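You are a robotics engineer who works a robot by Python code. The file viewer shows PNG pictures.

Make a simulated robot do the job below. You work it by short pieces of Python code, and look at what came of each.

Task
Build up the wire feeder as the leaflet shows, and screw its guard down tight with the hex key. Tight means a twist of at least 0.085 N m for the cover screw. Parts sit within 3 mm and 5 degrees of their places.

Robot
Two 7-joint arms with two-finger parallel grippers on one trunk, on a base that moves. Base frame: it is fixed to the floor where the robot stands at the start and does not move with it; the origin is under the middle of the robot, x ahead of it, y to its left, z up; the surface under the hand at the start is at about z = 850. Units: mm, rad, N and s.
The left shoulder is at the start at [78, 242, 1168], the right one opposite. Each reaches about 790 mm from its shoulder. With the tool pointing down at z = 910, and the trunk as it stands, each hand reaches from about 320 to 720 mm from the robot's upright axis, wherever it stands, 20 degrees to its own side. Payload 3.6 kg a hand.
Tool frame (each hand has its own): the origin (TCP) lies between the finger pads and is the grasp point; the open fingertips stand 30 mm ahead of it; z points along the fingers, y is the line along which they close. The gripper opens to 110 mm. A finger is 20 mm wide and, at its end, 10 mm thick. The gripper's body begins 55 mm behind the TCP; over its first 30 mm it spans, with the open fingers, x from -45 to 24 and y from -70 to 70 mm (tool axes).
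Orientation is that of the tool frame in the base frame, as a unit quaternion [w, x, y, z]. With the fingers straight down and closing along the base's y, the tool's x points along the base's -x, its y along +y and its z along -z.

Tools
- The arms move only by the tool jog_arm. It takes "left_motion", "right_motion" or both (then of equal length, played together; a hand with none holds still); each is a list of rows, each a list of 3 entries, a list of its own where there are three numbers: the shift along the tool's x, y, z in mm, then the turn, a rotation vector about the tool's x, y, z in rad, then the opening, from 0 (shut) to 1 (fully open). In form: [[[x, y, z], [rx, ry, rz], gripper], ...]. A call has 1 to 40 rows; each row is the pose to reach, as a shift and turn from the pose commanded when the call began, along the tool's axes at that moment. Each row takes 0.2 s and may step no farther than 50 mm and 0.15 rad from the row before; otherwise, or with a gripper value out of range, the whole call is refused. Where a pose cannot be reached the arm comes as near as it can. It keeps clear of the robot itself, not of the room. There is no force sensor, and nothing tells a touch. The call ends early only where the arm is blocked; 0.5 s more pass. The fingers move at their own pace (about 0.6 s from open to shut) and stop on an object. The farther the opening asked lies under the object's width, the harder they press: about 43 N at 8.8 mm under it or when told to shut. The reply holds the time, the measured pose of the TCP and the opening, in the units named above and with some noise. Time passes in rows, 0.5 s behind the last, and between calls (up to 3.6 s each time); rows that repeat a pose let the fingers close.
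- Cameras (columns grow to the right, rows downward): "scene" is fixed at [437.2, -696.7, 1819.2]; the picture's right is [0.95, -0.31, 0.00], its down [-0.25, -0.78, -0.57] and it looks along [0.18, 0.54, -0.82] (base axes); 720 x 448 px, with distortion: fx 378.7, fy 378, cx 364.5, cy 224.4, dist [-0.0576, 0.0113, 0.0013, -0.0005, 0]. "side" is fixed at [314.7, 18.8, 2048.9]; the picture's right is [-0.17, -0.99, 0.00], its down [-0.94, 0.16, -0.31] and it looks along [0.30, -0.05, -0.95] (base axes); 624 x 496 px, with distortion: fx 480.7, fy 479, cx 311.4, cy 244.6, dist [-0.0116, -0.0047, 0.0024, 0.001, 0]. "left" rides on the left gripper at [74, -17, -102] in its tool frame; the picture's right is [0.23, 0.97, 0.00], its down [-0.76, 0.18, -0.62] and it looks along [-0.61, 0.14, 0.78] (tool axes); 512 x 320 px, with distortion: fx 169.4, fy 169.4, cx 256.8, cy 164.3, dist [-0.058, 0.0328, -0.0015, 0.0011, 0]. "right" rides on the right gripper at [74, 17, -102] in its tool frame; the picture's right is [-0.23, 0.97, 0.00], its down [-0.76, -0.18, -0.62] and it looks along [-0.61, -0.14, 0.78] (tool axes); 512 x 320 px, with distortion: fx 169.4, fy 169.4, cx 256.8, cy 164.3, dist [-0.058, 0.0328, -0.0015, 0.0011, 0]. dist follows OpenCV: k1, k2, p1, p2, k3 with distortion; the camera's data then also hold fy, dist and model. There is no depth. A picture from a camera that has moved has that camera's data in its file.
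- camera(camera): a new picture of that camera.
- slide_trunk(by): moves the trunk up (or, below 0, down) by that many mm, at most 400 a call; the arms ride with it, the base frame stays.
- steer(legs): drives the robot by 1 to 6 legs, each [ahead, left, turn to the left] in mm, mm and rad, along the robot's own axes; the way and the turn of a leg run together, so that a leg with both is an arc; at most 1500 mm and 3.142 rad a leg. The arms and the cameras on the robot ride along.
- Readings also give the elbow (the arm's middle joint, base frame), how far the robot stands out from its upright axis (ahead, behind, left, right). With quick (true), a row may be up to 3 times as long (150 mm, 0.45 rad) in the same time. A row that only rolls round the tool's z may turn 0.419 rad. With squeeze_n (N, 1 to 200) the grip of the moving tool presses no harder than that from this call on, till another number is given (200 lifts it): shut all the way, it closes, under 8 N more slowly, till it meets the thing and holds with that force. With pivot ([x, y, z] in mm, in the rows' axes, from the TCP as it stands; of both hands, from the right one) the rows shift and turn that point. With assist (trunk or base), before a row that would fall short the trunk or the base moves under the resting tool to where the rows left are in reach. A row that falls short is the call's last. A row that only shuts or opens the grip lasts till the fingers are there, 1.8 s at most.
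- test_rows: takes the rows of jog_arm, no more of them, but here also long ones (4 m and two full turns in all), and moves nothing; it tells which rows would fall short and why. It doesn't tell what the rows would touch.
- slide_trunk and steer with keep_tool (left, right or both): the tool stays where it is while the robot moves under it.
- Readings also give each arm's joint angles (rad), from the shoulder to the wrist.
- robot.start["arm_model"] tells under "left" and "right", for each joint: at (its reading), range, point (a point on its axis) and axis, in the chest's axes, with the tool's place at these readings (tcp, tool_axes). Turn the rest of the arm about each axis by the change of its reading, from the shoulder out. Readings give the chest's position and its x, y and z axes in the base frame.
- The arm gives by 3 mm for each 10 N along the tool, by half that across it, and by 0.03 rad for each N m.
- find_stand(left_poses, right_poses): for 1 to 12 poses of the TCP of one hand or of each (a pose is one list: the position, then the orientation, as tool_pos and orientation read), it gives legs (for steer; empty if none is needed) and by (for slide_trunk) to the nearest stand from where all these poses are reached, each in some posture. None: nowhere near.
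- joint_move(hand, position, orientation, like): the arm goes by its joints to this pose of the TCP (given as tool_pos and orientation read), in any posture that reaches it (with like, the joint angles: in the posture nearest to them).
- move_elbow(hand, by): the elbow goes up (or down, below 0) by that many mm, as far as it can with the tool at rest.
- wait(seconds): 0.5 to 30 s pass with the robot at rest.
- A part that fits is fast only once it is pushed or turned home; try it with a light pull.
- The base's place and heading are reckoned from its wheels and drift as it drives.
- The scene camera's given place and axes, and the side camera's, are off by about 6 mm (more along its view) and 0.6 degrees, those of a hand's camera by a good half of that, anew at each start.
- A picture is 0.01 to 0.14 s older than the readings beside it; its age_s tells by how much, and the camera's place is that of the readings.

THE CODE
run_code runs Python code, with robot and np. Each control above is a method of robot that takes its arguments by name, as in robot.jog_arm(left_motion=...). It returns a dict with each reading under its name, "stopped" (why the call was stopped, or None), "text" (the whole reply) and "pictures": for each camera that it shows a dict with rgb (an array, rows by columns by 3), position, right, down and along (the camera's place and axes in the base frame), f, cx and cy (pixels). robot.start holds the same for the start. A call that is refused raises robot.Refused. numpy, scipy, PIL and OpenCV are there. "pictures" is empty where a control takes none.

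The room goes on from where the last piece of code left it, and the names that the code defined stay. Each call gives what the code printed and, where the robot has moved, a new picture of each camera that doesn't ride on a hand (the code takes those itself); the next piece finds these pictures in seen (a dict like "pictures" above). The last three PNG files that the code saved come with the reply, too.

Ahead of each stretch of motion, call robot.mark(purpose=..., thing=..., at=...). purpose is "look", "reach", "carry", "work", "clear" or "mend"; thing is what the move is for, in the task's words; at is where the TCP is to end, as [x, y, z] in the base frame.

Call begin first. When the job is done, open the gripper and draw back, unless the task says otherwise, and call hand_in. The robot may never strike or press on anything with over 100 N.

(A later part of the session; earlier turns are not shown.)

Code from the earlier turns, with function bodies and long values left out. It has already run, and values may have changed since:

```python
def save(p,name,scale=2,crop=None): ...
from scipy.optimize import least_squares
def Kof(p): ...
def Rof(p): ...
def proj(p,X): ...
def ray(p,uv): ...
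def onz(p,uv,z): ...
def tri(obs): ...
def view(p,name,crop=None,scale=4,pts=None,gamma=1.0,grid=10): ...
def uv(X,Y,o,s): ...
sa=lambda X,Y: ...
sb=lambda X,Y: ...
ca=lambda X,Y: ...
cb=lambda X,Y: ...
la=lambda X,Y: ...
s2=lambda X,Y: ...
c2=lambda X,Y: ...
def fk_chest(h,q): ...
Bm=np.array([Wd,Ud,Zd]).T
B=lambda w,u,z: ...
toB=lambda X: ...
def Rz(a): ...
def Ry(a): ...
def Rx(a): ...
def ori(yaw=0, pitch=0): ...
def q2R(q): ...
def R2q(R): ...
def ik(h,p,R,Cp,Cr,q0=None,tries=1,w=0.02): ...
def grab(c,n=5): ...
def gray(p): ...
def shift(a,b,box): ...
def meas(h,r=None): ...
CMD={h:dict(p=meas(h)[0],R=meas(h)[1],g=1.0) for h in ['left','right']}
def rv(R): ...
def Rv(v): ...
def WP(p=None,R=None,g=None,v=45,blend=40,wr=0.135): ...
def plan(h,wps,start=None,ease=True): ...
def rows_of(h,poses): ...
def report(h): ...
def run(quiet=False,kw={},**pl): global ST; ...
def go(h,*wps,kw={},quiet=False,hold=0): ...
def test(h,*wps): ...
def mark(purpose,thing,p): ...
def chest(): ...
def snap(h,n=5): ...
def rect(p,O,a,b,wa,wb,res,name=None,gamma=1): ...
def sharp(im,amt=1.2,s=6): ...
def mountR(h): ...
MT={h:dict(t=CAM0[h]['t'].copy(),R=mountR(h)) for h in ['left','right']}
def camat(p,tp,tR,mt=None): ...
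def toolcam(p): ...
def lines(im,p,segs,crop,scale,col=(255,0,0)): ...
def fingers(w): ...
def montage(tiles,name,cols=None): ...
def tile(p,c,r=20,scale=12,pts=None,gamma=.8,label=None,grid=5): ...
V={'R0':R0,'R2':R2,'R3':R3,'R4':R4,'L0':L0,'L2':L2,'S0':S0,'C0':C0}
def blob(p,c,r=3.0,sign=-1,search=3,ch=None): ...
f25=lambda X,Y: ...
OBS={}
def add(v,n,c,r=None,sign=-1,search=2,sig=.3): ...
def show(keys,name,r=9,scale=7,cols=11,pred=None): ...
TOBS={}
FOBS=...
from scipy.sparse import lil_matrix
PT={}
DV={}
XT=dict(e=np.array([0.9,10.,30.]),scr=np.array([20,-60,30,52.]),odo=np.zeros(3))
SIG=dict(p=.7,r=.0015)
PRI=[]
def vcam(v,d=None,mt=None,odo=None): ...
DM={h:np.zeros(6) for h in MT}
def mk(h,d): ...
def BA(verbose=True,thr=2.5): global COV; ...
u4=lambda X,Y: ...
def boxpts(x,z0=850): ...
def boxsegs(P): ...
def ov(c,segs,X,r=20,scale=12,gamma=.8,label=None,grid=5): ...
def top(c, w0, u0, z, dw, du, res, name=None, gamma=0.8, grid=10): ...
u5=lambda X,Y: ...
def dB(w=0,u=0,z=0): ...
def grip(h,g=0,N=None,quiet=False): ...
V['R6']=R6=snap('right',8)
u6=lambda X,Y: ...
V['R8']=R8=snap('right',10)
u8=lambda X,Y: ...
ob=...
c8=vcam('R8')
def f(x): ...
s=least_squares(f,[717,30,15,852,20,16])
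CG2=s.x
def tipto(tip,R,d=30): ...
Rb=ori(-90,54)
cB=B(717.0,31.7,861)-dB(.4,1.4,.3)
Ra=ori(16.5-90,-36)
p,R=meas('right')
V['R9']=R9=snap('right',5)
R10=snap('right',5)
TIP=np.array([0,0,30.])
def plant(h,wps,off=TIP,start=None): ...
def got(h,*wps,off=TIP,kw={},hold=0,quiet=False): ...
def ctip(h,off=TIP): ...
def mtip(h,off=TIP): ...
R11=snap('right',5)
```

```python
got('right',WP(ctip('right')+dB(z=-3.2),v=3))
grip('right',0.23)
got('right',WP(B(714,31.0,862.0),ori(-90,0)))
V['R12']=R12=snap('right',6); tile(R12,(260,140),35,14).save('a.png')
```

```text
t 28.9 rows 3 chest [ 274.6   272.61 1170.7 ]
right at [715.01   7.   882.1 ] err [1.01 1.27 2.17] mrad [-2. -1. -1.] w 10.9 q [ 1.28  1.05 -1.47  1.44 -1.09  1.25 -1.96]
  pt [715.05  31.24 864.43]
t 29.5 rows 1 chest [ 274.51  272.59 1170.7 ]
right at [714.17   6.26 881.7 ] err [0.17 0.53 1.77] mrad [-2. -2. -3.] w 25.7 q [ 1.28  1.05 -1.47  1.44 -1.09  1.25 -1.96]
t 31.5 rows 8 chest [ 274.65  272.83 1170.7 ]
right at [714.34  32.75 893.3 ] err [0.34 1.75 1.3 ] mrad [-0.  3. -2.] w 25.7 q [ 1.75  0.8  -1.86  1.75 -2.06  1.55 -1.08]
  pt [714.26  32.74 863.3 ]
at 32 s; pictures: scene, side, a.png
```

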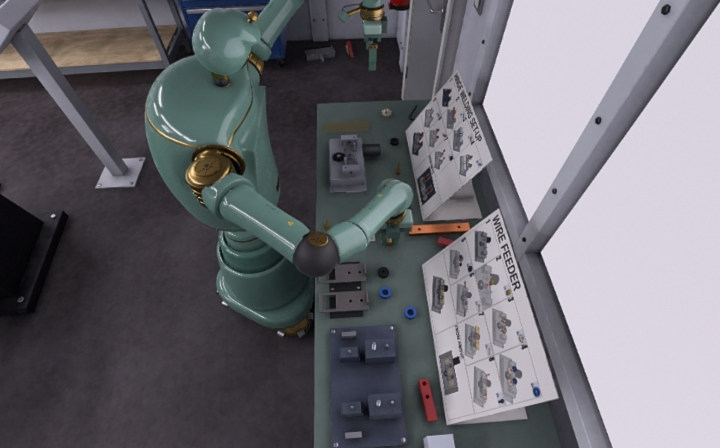

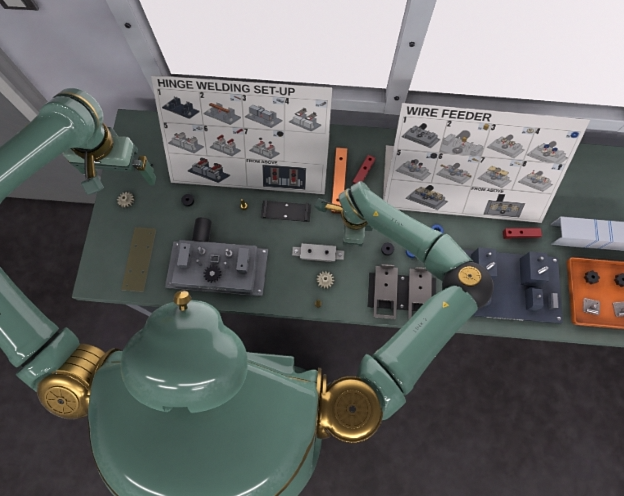

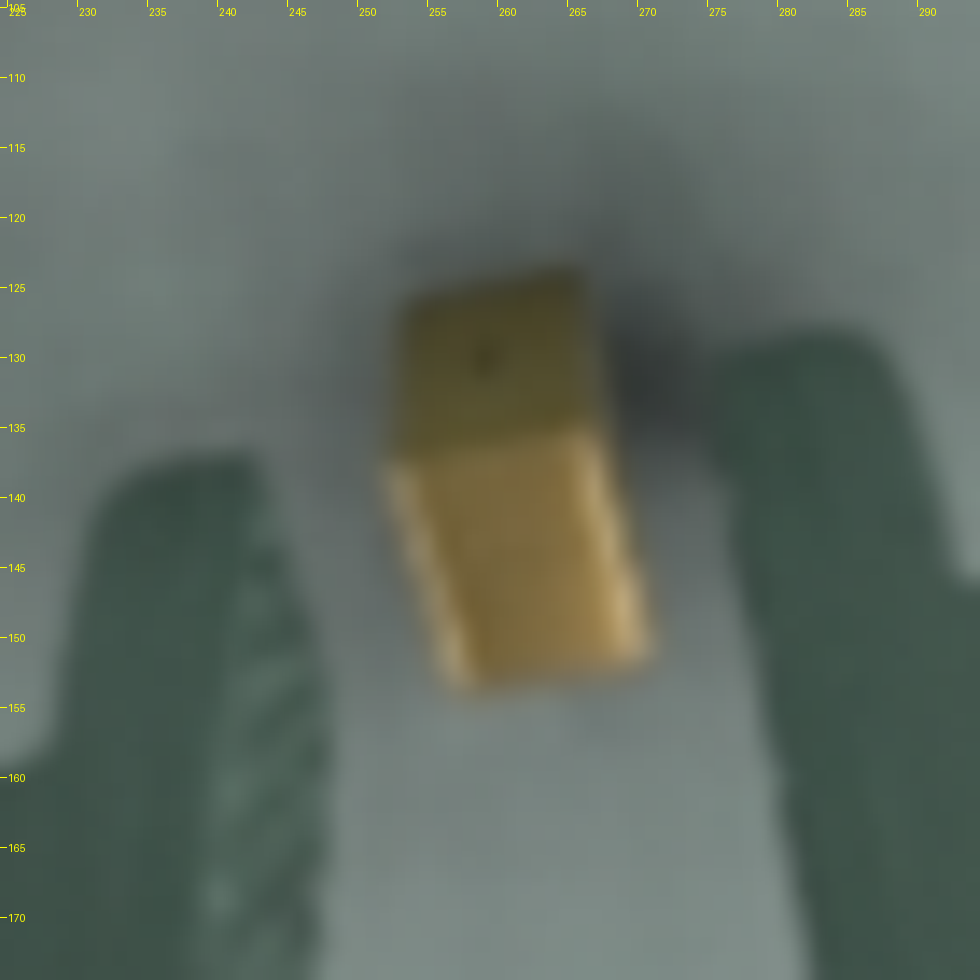

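```python
u9=lambda X,Y:uv(X,Y,(225,105),14)
ob9={(-1,1,0):u9(362,300),(1,1,0):u9(556,262),(-1,1,1):u9(385,548),(1,1,1):u9(612,507),(1,-1,1):u9(640,648),(-1,-1,1):u9(450,688)}
ob12={(-1,1,0):u9(396,300),(1,1,0):u9(582,262),(-1,1,1):u9(383,465),(1,1,1):u9(603,427),(1,-1,1):u9(658,668),(-1,-1,1):u9(447,703)}
ob8=dict(ob)
sets={'R4':(0,{tuple(int(t) for t in __import__('re').findall(r'-?\d',n[2:])):OBS[(v,n)][0] for v,n in OBS if v=='R4' and n.startswith('cg')}),
'R5':(0,{tuple(int(t) for t in __import__('re').findall(r'-?\d',n[2:])):OBS[(v,n)][0] for v,n in OBS if v=='R5' and n.startswith('cg')}),'R8':(1,ob8),'R9':(1,ob9),'R12':(2,ob12)}
def f(x):
    z0,a,b,H=x[:4]; out=[]
    for v,(i,o) in sets.items():
        w,u,y=x[4+3*i:7+3*i]; P=boxpts([w,u,y,a,H,b] if i==1 else [w,u,y,a,b,H],z0)
        out+=[proj(vcam(v),P[k])[0]-c for k,c in o.items()]
    return np.ravel(out)
s=least_squares(f,[852,12,16,21,733,3,15,717,31,16,714,33,0]); print(s.x,np.sqrt((s.fun**2).mean()))
for v,p in [('R6',R6),('R10',R10),('R12',R12)]:
    i={'R6':0,'R10':1,'R12':2}[v]; c=B(s.x[4+3*i],s.x[5+3*i],s.x[0]+(s.x[2] if i==1 else s.x[3])/2); print(v,'centre in tool',p['tR'].T@(c-p['tp']))
view(R12,'a.png',None,2.5,grid=50)
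```

```text
[850.07  12.2   15.85  22.92 733.62   2.69  14.54 716.96  30.41  15.81 715.16  35.85  -0.12] 0.4914061747956522
R6 centre in tool [-1.42  0.   33.87]
R10 centre in tool [ 1.04  0.49 34.36]
R12 centre in tool [ 3.12  0.9  31.77]
at 32 s; pictures: a.png
```

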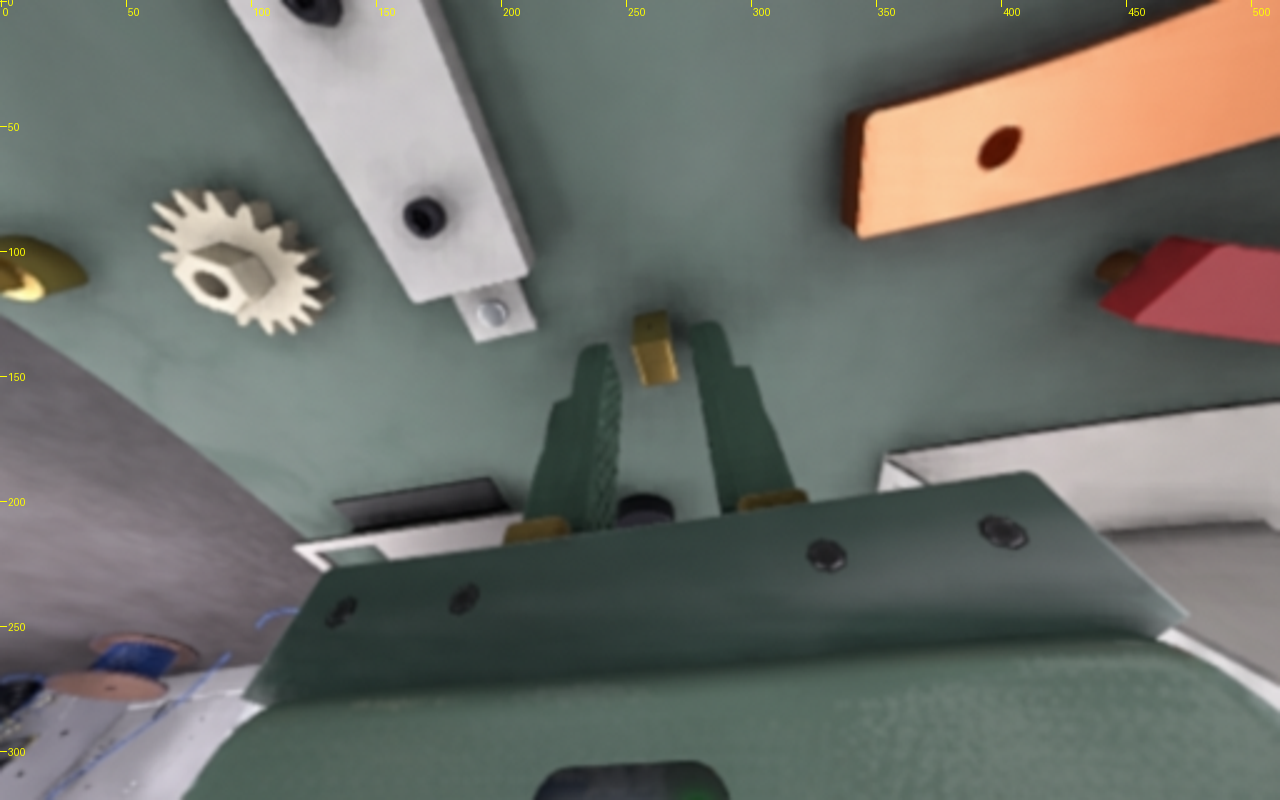

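```python
got('right',WP(ctip('right')+dB(.8,3.1,-4.0),v=6))
grip('right',0)
V['R13']=R13=snap('right',6)
mark("carry","centre guide",B(611.5,368.5,930))
p0=CMD['right']['p']
go('right',WP(p0+dB(z=45),v=20,blend=25),WP(B(640,250,990),ori(-90),blend=80,v=40),WP(B(612,364,985),blend=15,v=35),WP(B(611.7,368.5,955),v=15))
V['R14']=R14=snap('right',8)
montage([tile(R13,(260,140),35,10),tile(R14,(260,140),35,10)],'a.png',2)
view(R14,'b.png',(170,0,350,180),7)
```

```text
t 32.1 rows 1 chest [ 274.68  272.74 1170.7 ]
right at [715.3   34.24 889.5 ] err [0.5  0.14 1.5 ] mrad [ 2.  3. -2.] w 25.7 q [ 1.74  0.79 -1.86  1.74 -2.06  1.54 -1.07]
  pt [715.21  34.31 859.5 ]
t 32.7 rows 1 chest [ 274.58  272.71 1170.7 ]
right at [715.67  34.02 889.9 ] err [ 0.87 -0.08  1.9 ] mrad [ 2.  3. -2.] w 10.3 q [ 1.74  0.79 -1.86  1.74 -2.06  1.54 -1.08]
t 36.0 rows 14 chest [ 274.53  272.9  1170.8 ]
right at [612.09 371.13 956.3 ] err [0.39 2.63 1.3 ] mrad [ 2.  3. -2.] w 10.3 q [ 1.8  -0.08 -1.7   1.57 -2.03  1.73 -0.47]
at 36 s; pictures: scene, side, a.png, b.png
```

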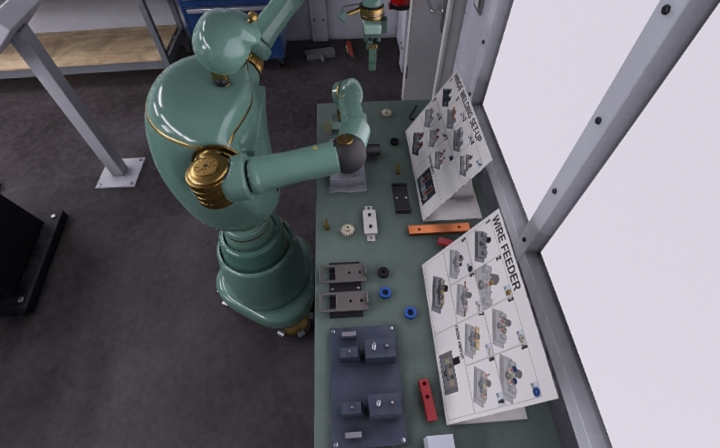

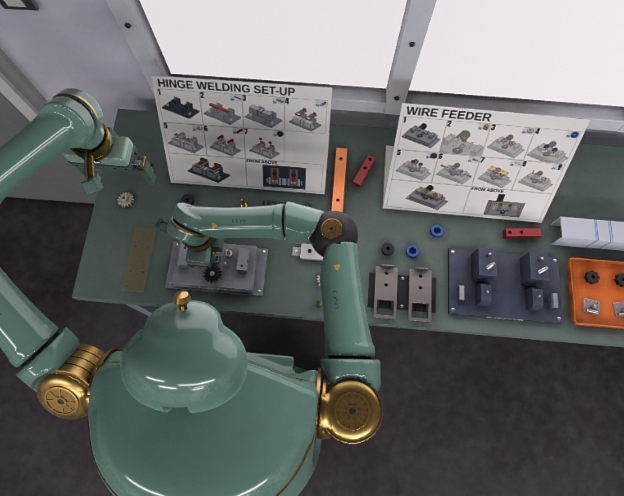

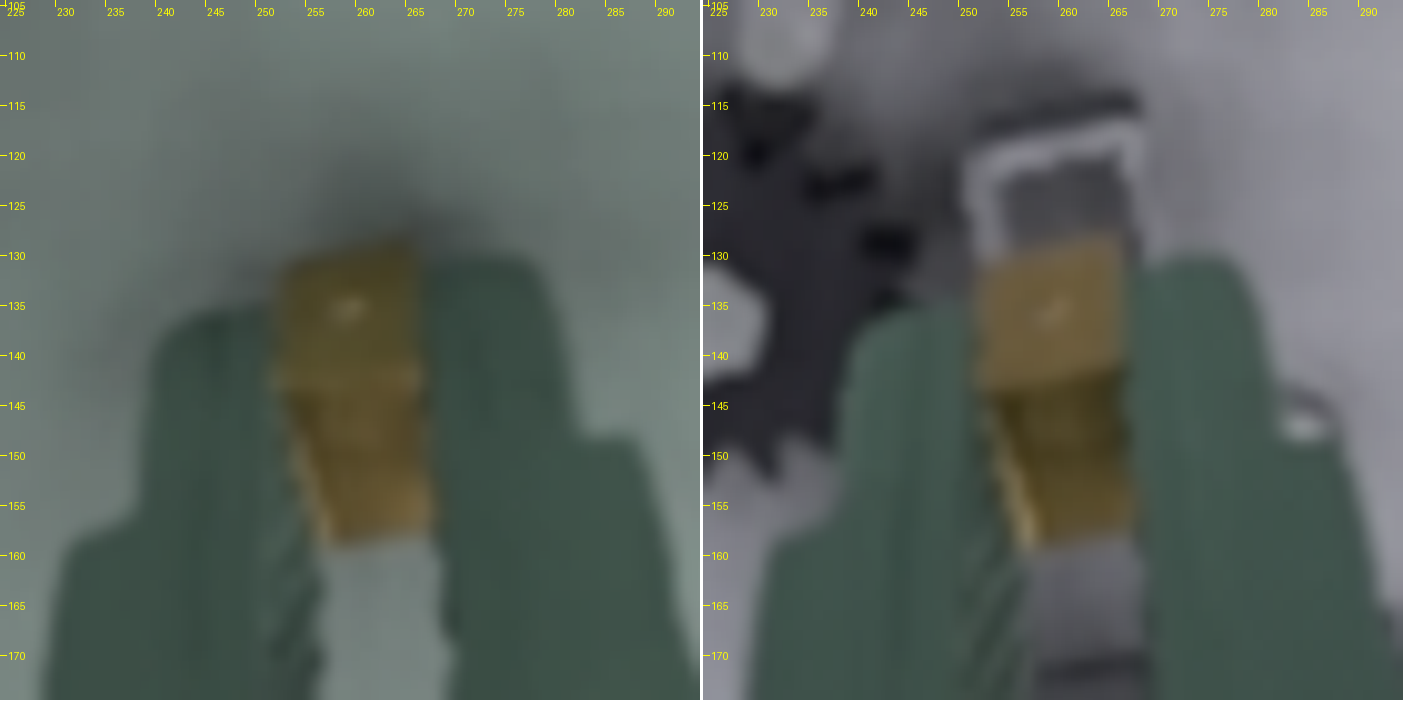

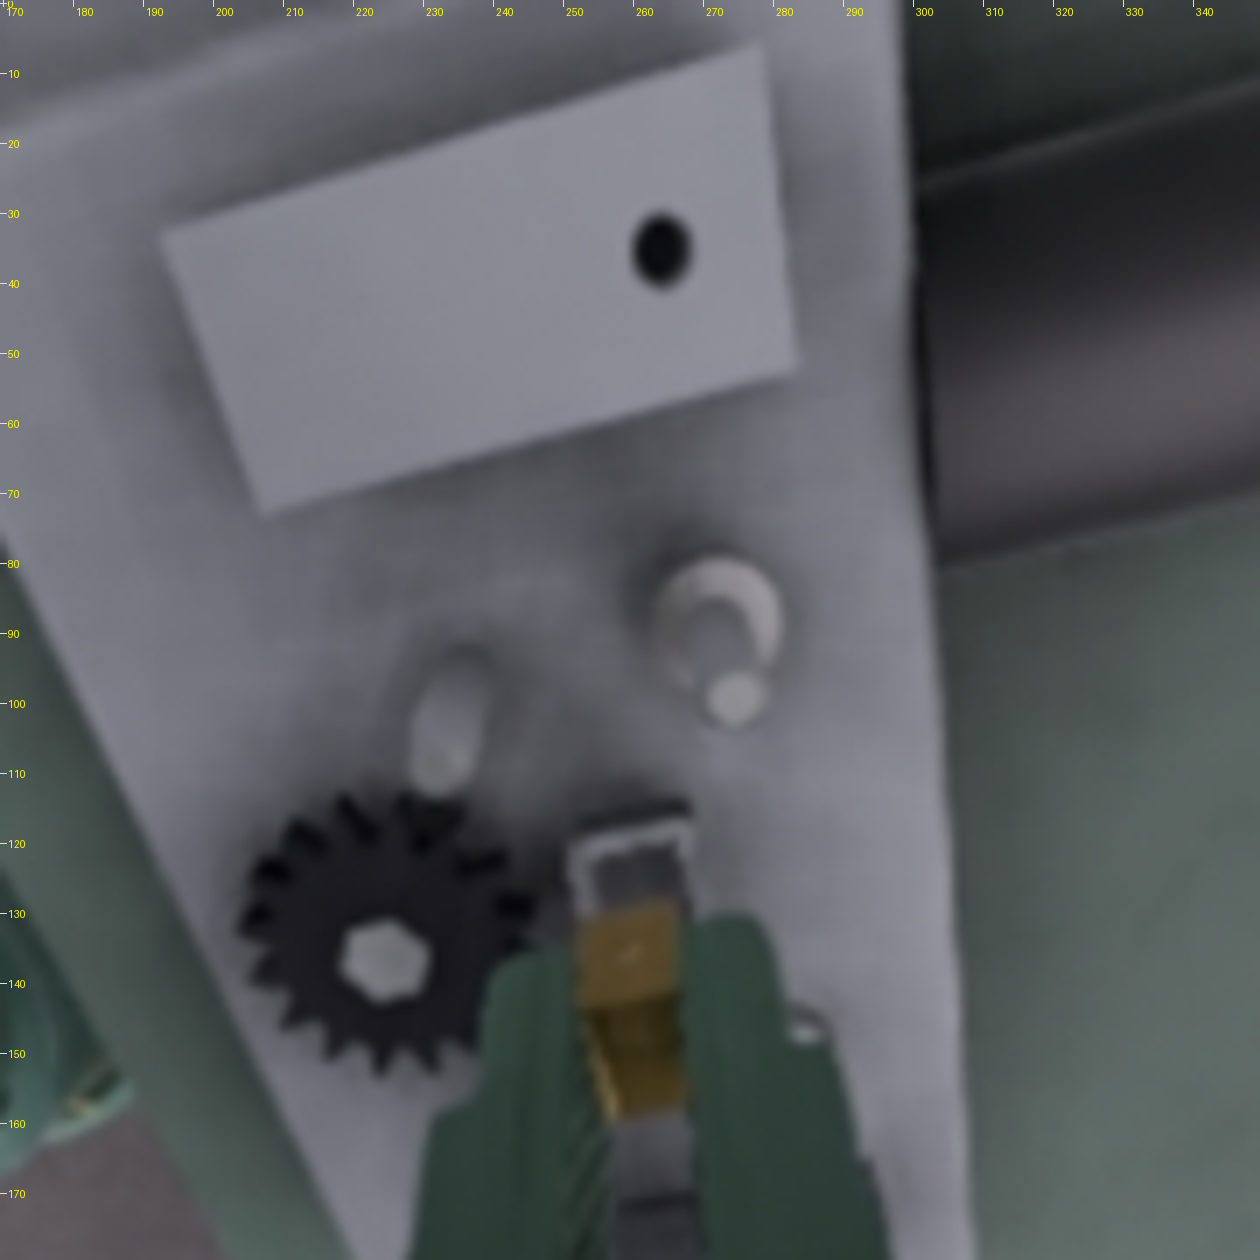

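```python
for k in [k for k in OBS if k[1].startswith('cg')]: OBS.pop(k)
for k in [k for k in PT if k.startswith('cg')]: PT.pop(k)
add('R12','or1',f25(1000,147),13); add('R12','gear1',f25(211,284),9,sig=.8); add('R12','scrR',f25(425,217),11,sig=.6)
# block corners as table-anchored points
for i,(v,(j,o)) in enumerate(sets.items()):
    for k,c in o.items(): add(v,'cg%d_%d%d%d'%((j,)+k),c,sig=.5)
for j in range(3):
    w,u,y=s.x[4+3*j:7+3*j]; Pq=boxpts([w,u,y,12,22.4,16] if j==1 else [w,u,y,12,16,22.4],850)
    ks=sorted({k for v,(jj,o) in sets.items() if jj==j for k in o})
    for k in ks:
        n='cg%d_%d%d%d'%((j,)+k); PT[n]=Pq[k]; PRI.append(([n],(lambda z:(lambda P:[(P[0][2]-z)/.4]))(Pq[k][2])))
u14=lambda X,Y:uv(X,Y,(170,0),7); u7=lambda X,Y:uv(X,Y,(190,20),8)
for n,c in {'bLof':(158,235),'bLor':(762,42),'bLir':(800,368),'bLif':(262,518),'pLr':(736,699),'pLf':(440,766),'colL':(718,620),'cap':(385,961),'rimLf':(566,845),'rimLr':(692,818)}.items(): add('R14',n,u14(*c),sig=.6 if n in('pLf','colL') else .35)
add('R14','holeL',u14(662,251),7)
for n,c in {'bLif':(175,294),'bLir':(692,146),'pLr':(629,469),'pLf':(343,545),'colL':(619,417),'pRr':(719,993),'cap':(289,776),'rimLf':(470,650),'rimLr':(601,622),'rimRr':(624,773),'rimRf':(505,801),'bRir':(815,1087),'bRir0':(792,1005),'topRr':(903,1151)}.items(): add('R7',n,u7(*c),sig=.6 if n in('pLf','colL','topRr') else .35)
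add('R7','bLof',f25(501,52),sig=.5); add('R7','topLf',f25(398,41),sig=.7); add('R7','topRf',f25(573,443),sig=.7)
def fromtop(v,X,Y,w0=605,u0=368,z=895,dw=130,du=220,res=.2,cam=None): return proj(cam or vcam(v),B(w0+dw/2-Y*res,u0+du/2-X*res,z))[0]
montage([top(vcam('S0'),605,368,895,130,220,.2),top(vcam('L2'),605,368,895,130,220,.2)],'a.png',1)
montage([top(vcam('C0'),605,368,895,130,220,.2),top(vcam('L0'),605,368,895,130,220,.2)],'b.png',1)
CAMT={v:vcam(v) for v in ['S0','L2','C0','L0']}
```

```text
at 36 s; pictures: a.png, b.png
```

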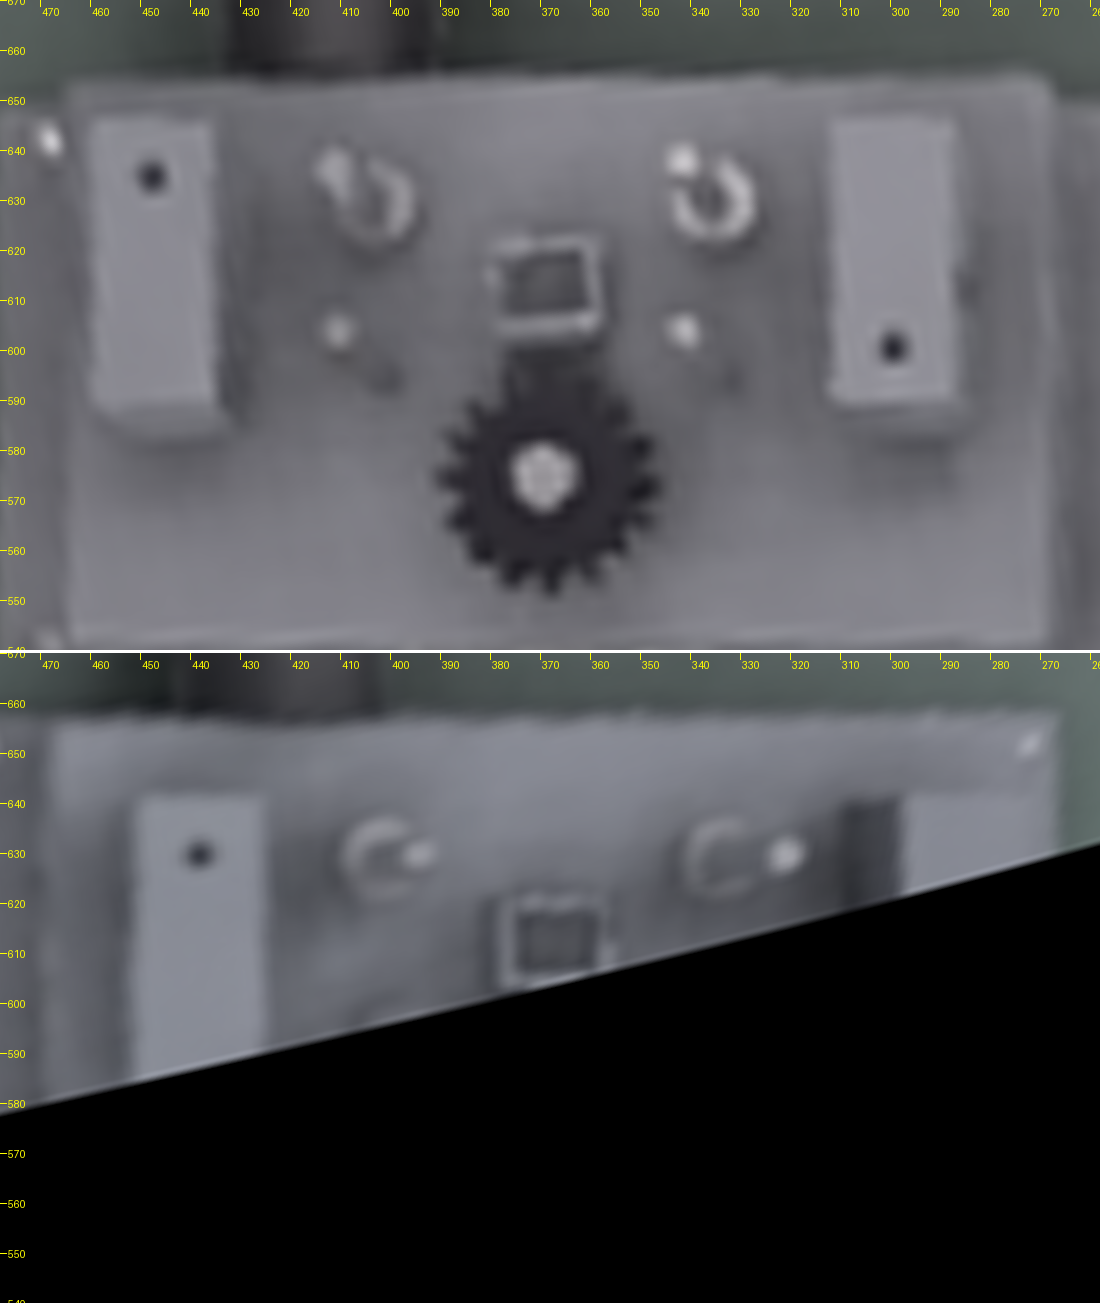

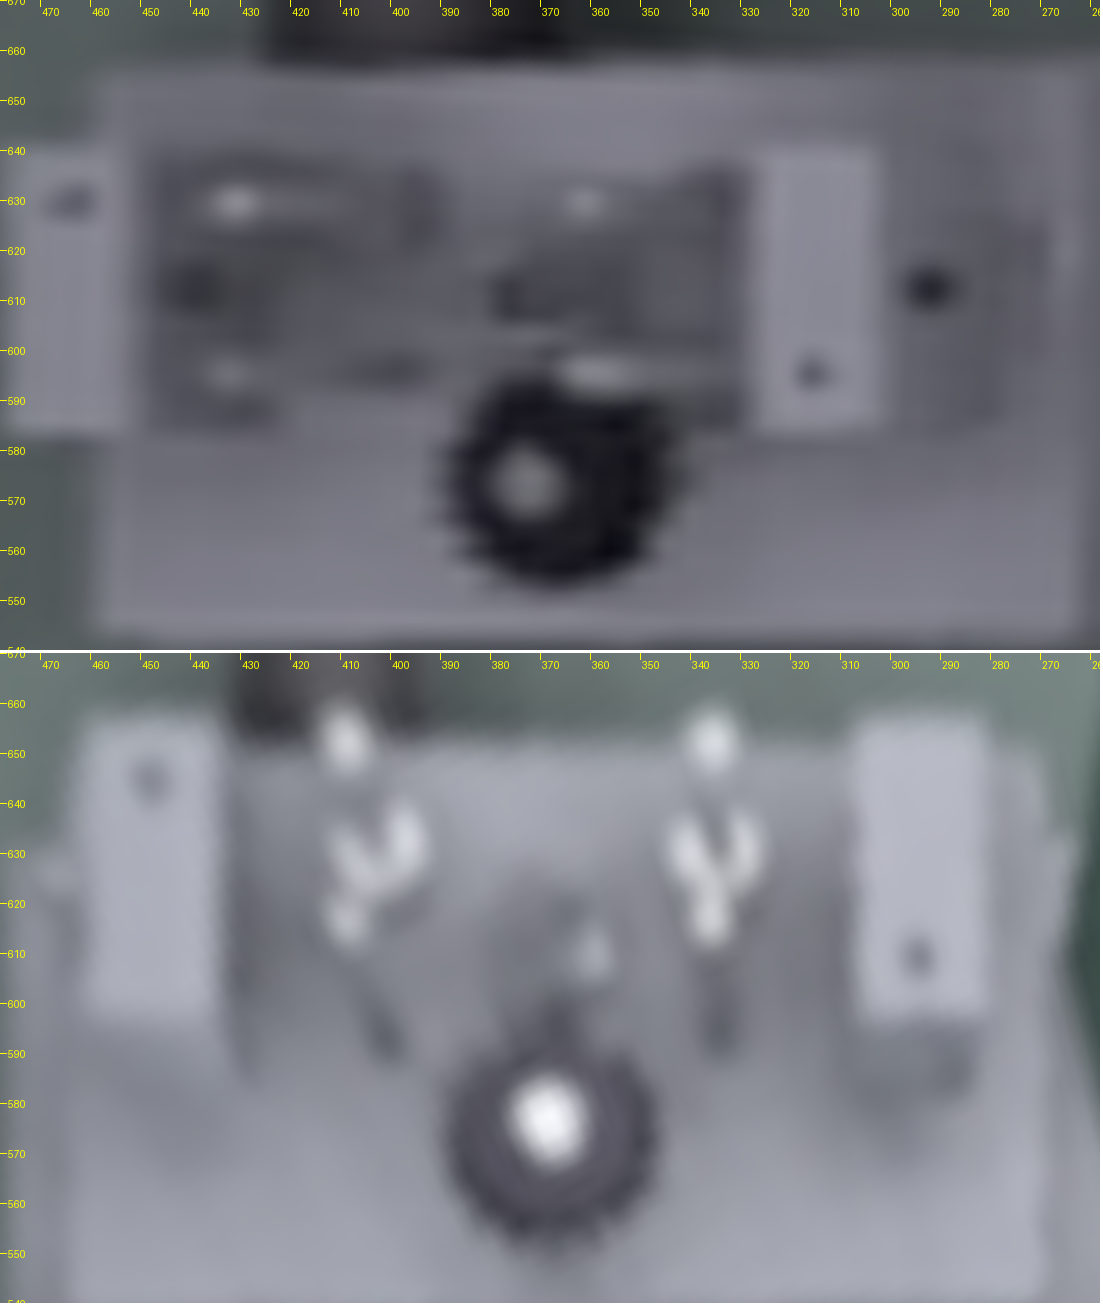

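```python
def addt(v,d,dy=0,sig=.3):
    for n,(X,Y) in d.items(): add(v,n,fromtop(v,X,Y-dy,cam=CAMT[v]),sig=sig)
addt('S0',{'pLr':(334,163),'pRr':(683,160),'pLf':(338,331),'pRf':(684,330),'colL':(375,201),'colR':(714,199),'cap':(545,476),'bLor':(88,118),'bLir':(213,120),'bLif':(217,402),'bLof':(90,404),'bRir':(830,117),'bRor':(956,118),'bRof':(958,404),'bRif':(830,404),'rimLr':(490,240),'rimRr':(598,236),'rimRf':(603,332),'rimLf':(492,338),'topLr':(65,80),'topRr':(1053,75)})
addt('L2',{'pLr':(419,854),'pRr':(786,854),'colL':(383,858),'colR':(722,858),'bLor':(135,794),'bLir':(266,794),'bRir':(902,794),'rimLr':(497,897),'rimRr':(609,897),'topLr':(45,722),'topRr':(1060,713)},653)
addt('C0',{'pLr':(237,203),'pRr':(585,201),'pLf':(230,375),'cap':(529,481),'bRir':(755,148),'bRor':(880,148),'bRof':(885,433),'bRif':(752,433),'bLif':(130,433),'wRo':(930,288),'wLi':(198,287)})
addt('L0',{'pLr':(347,739),'pRr':(713,741),'pLf':(347,922),'pRf':(711,920),'cap':(549,1116),'bLir':(218,713),'bLor':(85,713),'bLif':(216,1019),'bLof':(84,1019),'bRir':(853,716),'bRor':(987,716),'bRif':(857,1019),'bRof':(988,1019),'colR':(715,852)},653,.35)
FP=dict(w=611.5,u=368.4,yaw=0,zt=888,zb=915,zp=924,bi=60,bo=85,ah=28,ha=17,hb=72.5,pf=-17,pr=17,pb=34,zr=896,ra=8.6,rb=10.6,ca=-38,zc=901,zcol=896,tf=-68,tr=44,tb=100,zw=903,x1=0,x2=0,x3=0)
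FK=list(FP)
def Fw(F,a,b,z): return B(F['w'],F['u'],0)+Bm@Rz(np.radians(F['yaw']))@np.array([a,b,z],float)
def fpts(F):
    d={}
    for s_,S in((1,'L'),(-1,'R')):
        for io,b in(('i',F['bi']),('o',F['bo'])):
            for fr,a in(('f',-F['ah']),('r',F['ah'])):
                d['b'+S+io+fr]=(a,s_*b,F['zb']); d['b'+S+io+fr+'0']=(a,s_*b,F['zt'])
            d['w'+S+io]=(0,s_*b,F['zw'])
        d['hole'+S]=(s_*F['ha'],s_*F['hb'],F['zb']); d['p'+S+'f']=(F['pf'],s_*F['pb'],F['zp']); d['p'+S+'r']=(F['pr'],s_*F['pb'],F['zp']); d['col'+S]=(F['pr'],s_*F['pb'],F['zcol'])
        d['rim'+S+'f']=(-F['ra'],s_*F['rb'],F['zr']); d['rim'+S+'r']=(F['ra'],s_*F['rb'],F['zr']); d['top'+S+'f']=(F['tf'],s_*F['tb'],F['zt']); d['top'+S+'r']=(F['tr'],s_*F['tb'],F['zt'])
    d['cap']=(F['ca'],0,F['zc']); return d
# bundle adjustment with the feeder as a parametric model
from scipy.optimize._numdiff import approx_derivative,group_columns
def BA(verbose=False,thr=2.5):
    fn=list(fpts(FP)); names=sorted({n for v,n in OBS}-set(fn)); names=[n for n in names if sum((v,n) in OBS for v in V)>=2 or n in PT]
    alln=names+fn; views=[v for v in V if any((v,n) in OBS for n in alln)]
    for n in names:
        if n not in PT: PT[n]=tri([(vcam(v),OBS[(v,n)][0]) for v in views if (v,n) in OBS])[0]
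    nf=len(FK); x0=np.r_[DM['left'],DM['right'],XT['e'],XT['scr'],XT['odo'],[FP[k] for k in FK],np.ravel([DV.get(v,np.zeros(6)) for v in views]),np.ravel([PT[n] for n in names])].astype(float)
    iv=22+nf; ip=iv+6*len(views); ni={n:i for i,n in enumerate(alln)}
    per={v:[n for n in alln if (v,n) in OBS] for v in views}
    idx={v:np.array([ni[n] for n in per[v]]) for v in views}; U={v:np.array([OBS[(v,n)][0] for n in per[v]]) for v in views}; SG={v:np.array([OBS[(v,n)][1] for n in per[v]])[:,None] for v in views}
    def allP(x):
        F=dict(zip(FK,x[22:iv])); d=np.array(list(fpts(F).values()),float); return np.r_[x[ip:].reshape(-1,3),B(F['w'],F['u'],0)+d@(Bm@Rz(np.radians(F['yaw']))).T]
    def f(x,sp=False):
        mt={'left':mk('left',x[:6]),'right':mk('right',x[6:12])}; e=x[12:15]; sc=x[15:19]; P=allP(x); out=[]; dep=[]
        def put(r,d): 
            out.append(np.ravel(r))
            if sp: dep.extend([d]*np.size(r))
        g=list(range(iv))
        put(np.r_[x[:3]/4,x[3:6]/6,x[6:9]/4,x[9:12]/6,(e-[.5,10,30])/[1,.5,.5],x[19:22]/8,(sc[1]+60)/10,(x[22:iv]-x0[22:iv])/30],g)
        tc={h:camat(V['R2' if h=='right' else 'L2'],np.zeros(3),np.eye(3),mt[h]) for h in mt}
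        for h,w,sy,sx,c in FOBS: put((proj(tc[h],[sx*e[1],sy*(w/2+e[0]),e[2]])[0]-c)/.4,g)
        for (h,i),c in TOBS.items(): put((proj(tc[h],[sc[0],[-sc[3],-sc[2],sc[2],sc[3]][i],sc[1]])[0]-c)/.4,g)
        for k,v in enumerate(views):
            d=x[iv+6*k:iv+6*k+6]; c=V[v]['cam']; dd=list(range(iv+6*k,iv+6*k+6))
            put(np.r_[d[:3]/SIG['p'],d[3:]/1000/SIG['r']] if c in MT else np.r_[d[:3]/12,d[3:]/12],dd)
            r=(proj(vcam(v,d,mt.get(c),x[19:22]),P[idx[v]])-U[v])/SG[v]; r=r/np.sqrt(np.sqrt(1+(r/2.)**2))
            if sp:
                for j,rr in zip(idx[v],r): put(rr,g+dd+([ip+3*j,ip+3*j+1,ip+3*j+2] if j<len(names) else []))
            else: put(r,None)
        for ns,fn_ in PRI:
            if all(n in ni for n in ns): put(fn_([P[ni[n]] for n in ns]),g+[ip+3*ni[n]+k for n in ns if ni[n]<len(names) for k in range(3)])
        r=np.concatenate(out); return (r,dep) if sp else r
    r,dep=f(x0,True); Sp=lil_matrix((len(r),len(x0)),dtype=int)
    for i,d in enumerate(dep): Sp[i,d]=1
    Sp=Sp.tocsc(); grp=group_columns(Sp); x=x0.copy()
    for it in range(12):
        r=f(x); J=approx_derivative(f,x,method='2-point',abs_step=1e-4,f0=r,sparsity=(Sp,grp)); H=(J.T@J).toarray()+1e-4*np.eye(len(x))
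        dx=-np.linalg.solve(H,J.T@r); x+=dx
        if np.abs(dx).max()<.01: break
    global COV; sd=np.sqrt(np.diag(np.linalg.inv(H))); COV={n:sd[ip+3*ni[n]:ip+3*ni[n]+3] for n in names}
    DM['left'],DM['right']=x[:6],x[6:12]; XT.update(e=x[12:15],scr=x[15:19],odo=x[19:22]); FP.update(zip(FK,x[22:iv]))
    for h in MT: MT[h]=mk(h,DM[h])
    for k,v in enumerate(views): DV[v]=x[iv+6*k:iv+6*k+6]
    P=allP(x)
    for n in alln: PT[n]=P[ni[n]]
    print('chi2',round((r**2).sum(),1),'dof',len(r)-len(x),'L',x[:6],'R',x[6:12],'sd',sd[:12],XT['e'])
    print(' '.join('%s=%.2f(%.2f)'%(k,FP[k],s_) for k,s_ in zip(FK,sd[22:iv]) if s_<20))
    for v in views:
        e=proj(vcam(v),np.array([PT[n] for n in per[v]]))-U[v]
        bad=[(n,np.round(ee,1).tolist()) for n,ee,s_ in zip(per[v],e,SG[v]) if np.abs(ee).max()>thr*s_]
        if verbose or bad: print(v,toB(DV[v][:3]),toB(DV[v][3:]),'n',len(e),'rms %.2f'%np.sqrt((e**2).mean()),bad)
BA(True)
```

```text
chi2 187.6 dof 362 L [-2.27  0.32  1.05 -5.74 -2.45 -3.58] R [-0.25 -4.45  7.84 -2.5   3.46 -3.61] sd [0.43 0.26 0.6  1.23 1.88 1.42 0.41 0.22 0.58 1.17 1.69 1.37] [ 0.76  9.64 30.09]
w=612.31(0.38) u=368.35(0.42) yaw=0.09(0.09) zt=888.26(1.14) zb=914.41(0.78) zp=923.83(0.82) bi=60.79(0.16) bo=85.20(0.21) ah=28.27(0.12) ha=16.92(0.16) hb=73.15(0.19) pf=-16.38(0.29) pr=16.59(0.15) pb=34.03(0.14) zr=897.04(0.87) ra=9.00(0.14) rb=11.02(0.15) ca=-38.58(0.29) zc=898.43(0.93) zcol=895.53(1.11) tf=-68.83(0.78) tr=44.57(0.33) tb=99.42(0.43) zw=903.76(1.33)
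R0 [-0.29 -0.01 -0.43] [-0.65  0.39  0.07] n 10 rms 0.17 []
R2 [0.49 0.5  0.22] [ 0.58 -0.61 -0.28] n 16 rms 0.13 []
R3 [ 0.26 -0.39  0.05] [ 0.14  0.04 -0.45] n 1 rms 0.20 []
R4 [ 0.01 -0.47 -0.23] [ 0.05 -0.16 -0.9 ] n 11 rms 0.23 []
L0 [0.31 0.01 0.33] [-0.68 -0.74  0.44] n 21 rms 0.15 []
L2 [-0.69  0.12  0.21] [-1.44  0.15 -0.64] n 16 rms 0.62 [('topRr', [3.4, 0.0])]
S0 [ 1.2  -1.45 -7.19] [2.12 0.52 5.94] n 36 rms 0.18 []
C0 [-0.68 -4.79 -5.28] [ 5.19 -6.97 -3.19] n 29 rms 0.18 []
R5 [ 0.06  0.65 -0.6 ] [ 0.35  0.26 -0.44] n 10 rms 0.21 []
R6 [-0.4  -0.03 -0.57] [-0.37  0.02  1.12] n 4 rms 0.10 []
R7 [0.21 0.45 0.18] [ 0.55  0.27 -0.34] n 18 rms 0.39 []
R8 [0.05 0.36 0.57] [0.16 0.58 1.42] n 13 rms 1.25 [('gear1', [-3.7, 5.2])]
R9 [0.66 0.   0.18] [ 0.02 -0.07  0.13] n 6 rms 0.14 []
R12 [-0.55  0.01 -0.75] [-0.18 -0.09 -0.2 ] n 9 rms 0.35 []
R14 [-0.12 -1.18  0.71] [-0.13  0.06 -0.99] n 11 rms 0.30 []
at 36 s; pictures: none, as the robot has not moved
```

```python
OBS.pop(('R8','gear1')); OBS.pop(('L2','topRr'))
def tpose(v): d=DV.get(v,np.zeros(6)); return V[v]['tp']+d[:3],Rv(d[3:]/1000)@V[v]['tR']
def pnp(v,obs,sp=.8,sr=2.):
    """obs: list of (X,uv,sig) -> pose correction of view v"""
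    def f(d):
        c=vcam(v,d); return np.r_[np.ravel([(proj(c,X)[0]-q)/s_ for X,q,s_ in obs]),d[:3]/sp,d[3:]/sr]
    s=least_squares(f,np.zeros(6),loss='soft_l1',f_scale=2); DV[v]=s.x; print(v,'corr',toB(s.x[:3]),toB(s.x[3:]),'res',np.round(s.fun[:-6],1)); return tpose(v)
tc=toolcam(R14); uh=lambda X,Y:uv(X-703,Y,(225,105),10)
obh={(1,-1,0):uh(983,258),(1,1,0):uh(1118,232),(1,-1,1):uh(977,393),(1,1,1):uh(1125,367),(-1,-1,1):uh(1025,553),(-1,1,1):uh(1143,530)}
def f(x): return np.ravel([proj(tc,np.array([x[0],x[1],39.6])+np.array([k[0]*8,k[1]*6,-k[2]*x[2]]))[0]-v for k,v in obh.items()])
s=least_squares(f,[0,0,22]); print(s.x,s.fun); HB=np.array([s.x[0],s.x[1],39.6])
p,R=tpose('R14'); bot=p+R@HB; seat=Fw(FP,0,0,FP['zr']); print('bottom',toB(bot),'seat',toB(seat))
d=seat+dB(z=4)-bot; print(toB(d))
go('right',WP(CMD['right']['p']+d,v=8))
V['R15']=R15=snap('right',8)
view(R15,'a.png',(170,0,350,180),7)
```

```text
[ 0.08 -0.37 21.89] [-0.48  0.32 -0.45  0.13 -0.48 -0.01  0.08 -0.43 -0.63  0.24  1.92 -0.07]
bottom [611.47 370.11 917.41] seat [612.31 368.35 897.04]
[  0.84  -1.76 -16.37]
t 37.0 rows 4 chest [ 274.63  272.93 1170.7 ]
right at [613.91 367.67 939.9 ] err [1.37 0.93 1.27] mrad [ 1.  4. -2.] w 10.3 q [ 1.77 -0.07 -1.72  1.56 -2.05  1.7  -0.46]
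at 37 s; pictures: scene, side, a.png
```

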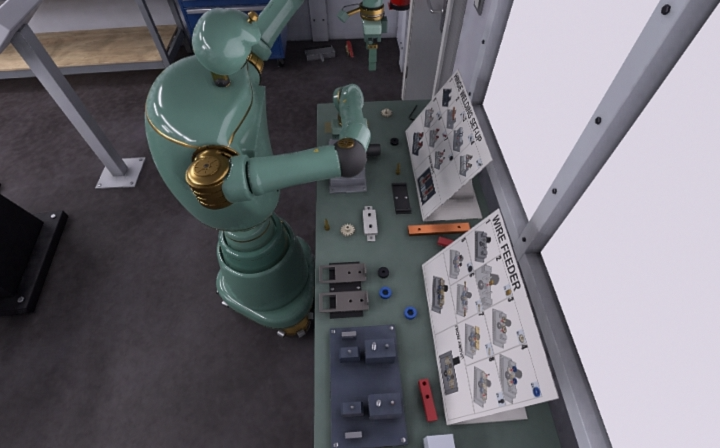

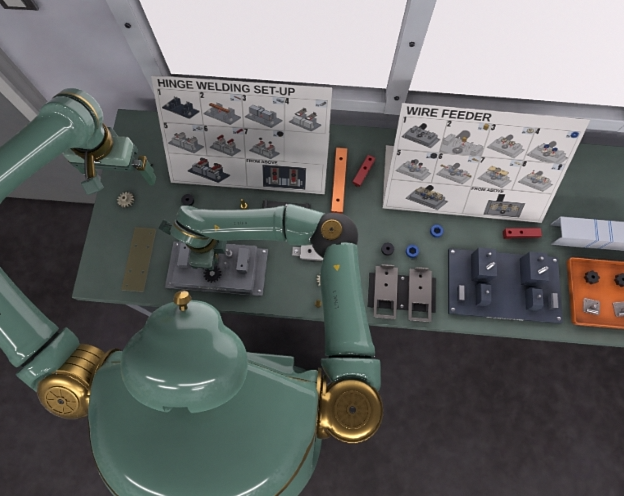

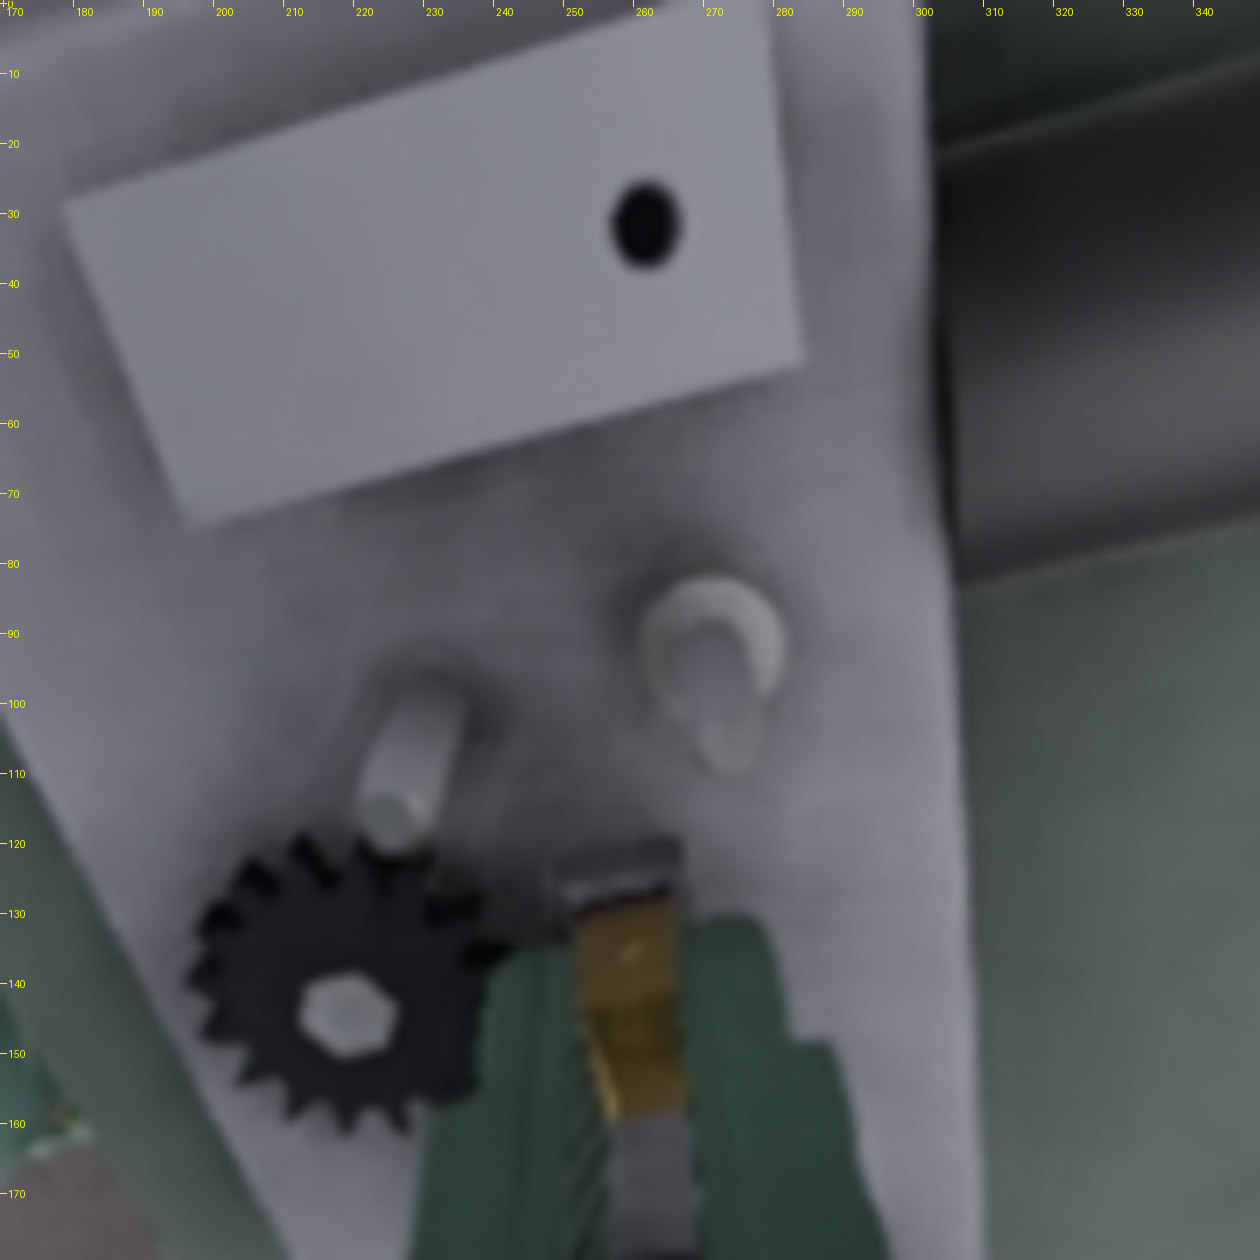

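```python
for n,c in {'bLof':(60,203),'bLir':(806,362),'bLif':(188,533),'pLr':(731,741),'pLf':(390,823),'colL':(713,647),'cap':(348,1015)}.items(): add('R15',n,u14(*c),sig=.6 if n in('pLr','colL') else .35)
add('R15','holeL',u14(646,224),8)
BA()
p,R=tpose('R15'); bot=p+R@HB; seat=Fw(FP,0,0,FP['zr']); print('corr',toB(DV['R15'][:3]),'bottom',toB(bot),'seat',toB(seat),'d',toB(seat-bot))
def rectseg(F,a,b,z): return [Fw(F,i*a,j*b,z) for i,j in[(-1,-1),(-1,1),(1,1),(1,-1),(-1,-1)]]
segs=[rectseg(FP,FP['ra'],FP['rb'],FP['zr']),rectseg(FP,6.4,8.4,FP['zr'])]
bs=[[p+R@(HB+np.array([i*8,j*6,0])) for i,j in[(-1,-1),(-1,1),(1,1),(1,-1),(-1,-1)]]]
montage([ov(vcam('R15'),segs+bs,seat,20,16,.6),ov(vcam('R15'),[],seat,20,16,.6),ov(vcam('R14'),segs,seat,20,16,.6),ov(vcam('R7'),segs,seat,20,16,.6)],'a.png',2)
```

```text
chi2 149.6 dof 374 L [-2.23  0.33  1.09 -5.7  -2.71 -3.5 ] R [-0.21 -4.43  7.89 -2.56  3.07 -3.3 ] sd [0.43 0.26 0.59 1.23 1.87 1.41 0.41 0.22 0.57 1.16 1.68 1.36] [ 0.76  9.64 30.11]
w=612.40(0.34) u=368.37(0.40) yaw=0.11(0.09) zt=887.51(1.21) zb=914.57(0.75) zp=924.37(0.78) bi=60.81(0.15) bo=85.11(0.20) ah=28.26(0.11) ha=16.95(0.14) hb=73.07(0.18) pf=-16.59(0.21) pr=16.57(0.14) pb=34.00(0.13) zr=897.32(0.85) ra=8.99(0.14) rb=11.00(0.15) ca=-38.63(0.25) zc=898.64(0.84) zcol=895.51(1.05) tf=-69.23(0.76) tr=44.81(0.42) tb=99.20(0.42) zw=903.92(1.31)
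corr [-0.3   0.05 -0.59] bottom [613.07 367.83 899.71] seat [612.4  368.37 897.32] d [-0.67  0.54 -2.38]
at 37 s; pictures: a.png
```

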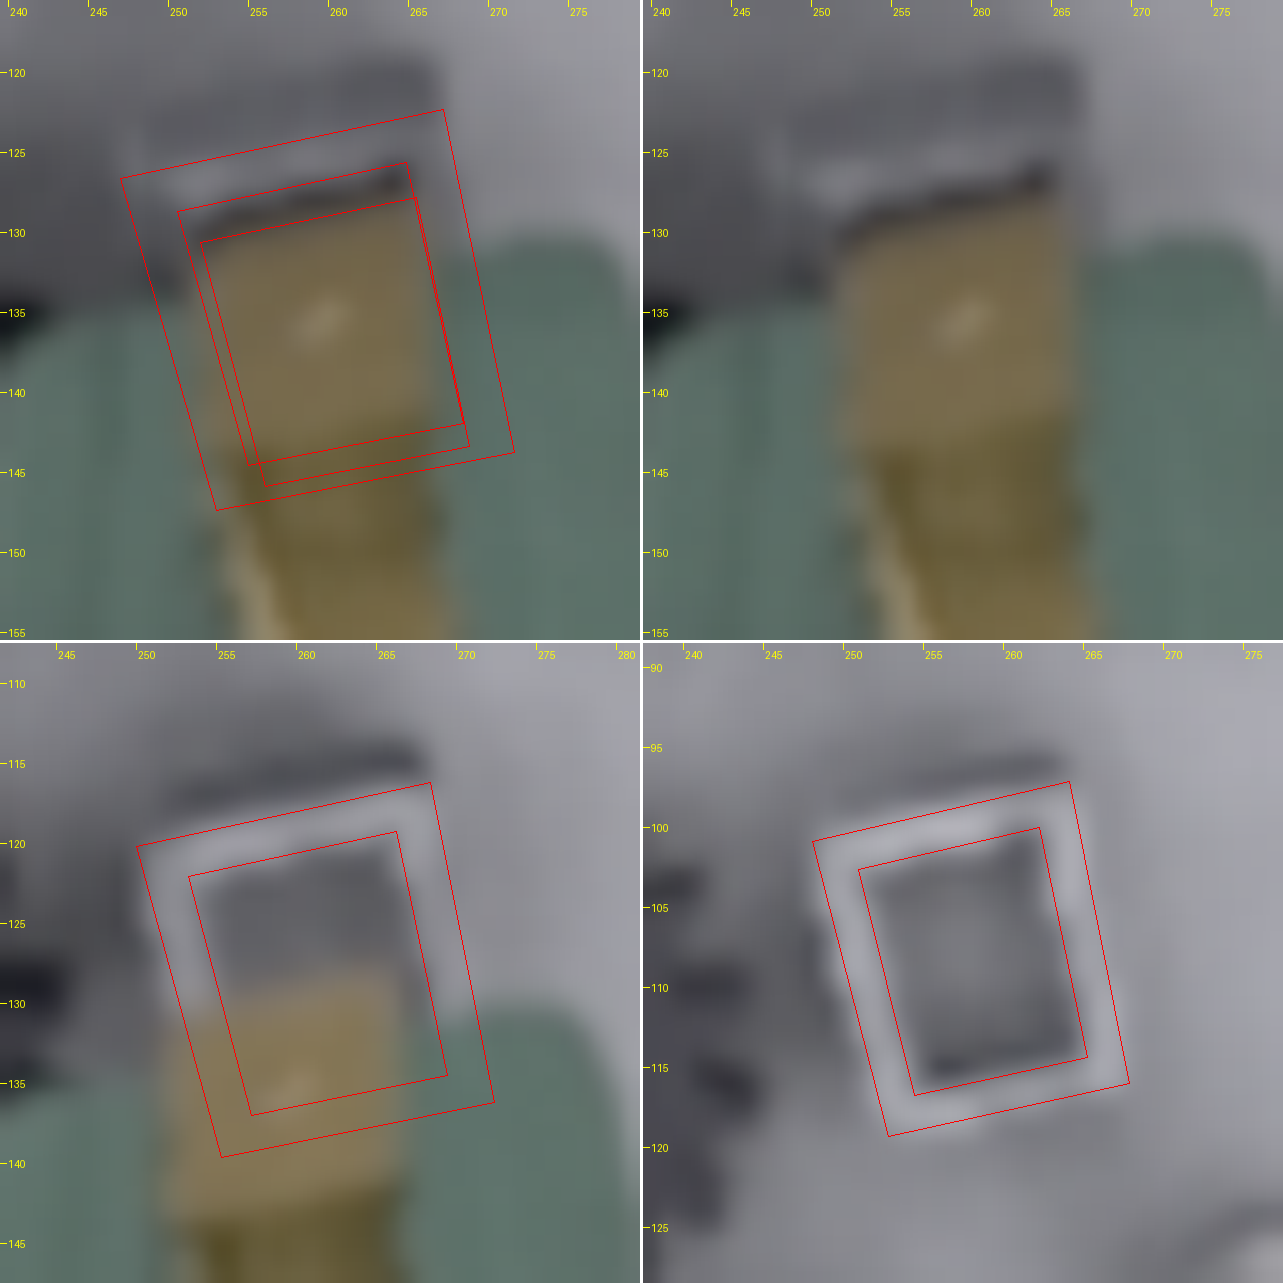

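```python
p0=CMD['right']['p']
go('right',WP(p0+dB(-.6,.45,-.8),v=1.5,blend=0),WP(p0+dB(-.6,.45,-7),v=3))
V['R16']=R16=snap('right',8)
view(R16,'a.png',(170,0,350,180),7)
```

```text
t 38.1 rows 4 chest [ 274.53  272.9  1170.7 ]
right at [612.31 368.29 933.  ] err [0.37 1.1  1.37] mrad [ 1.  4. -2.] w 10.3 q [ 1.76 -0.08 -1.73  1.56 -2.06  1.69 -0.45]
at 38 s; pictures: scene, side, a.png
```

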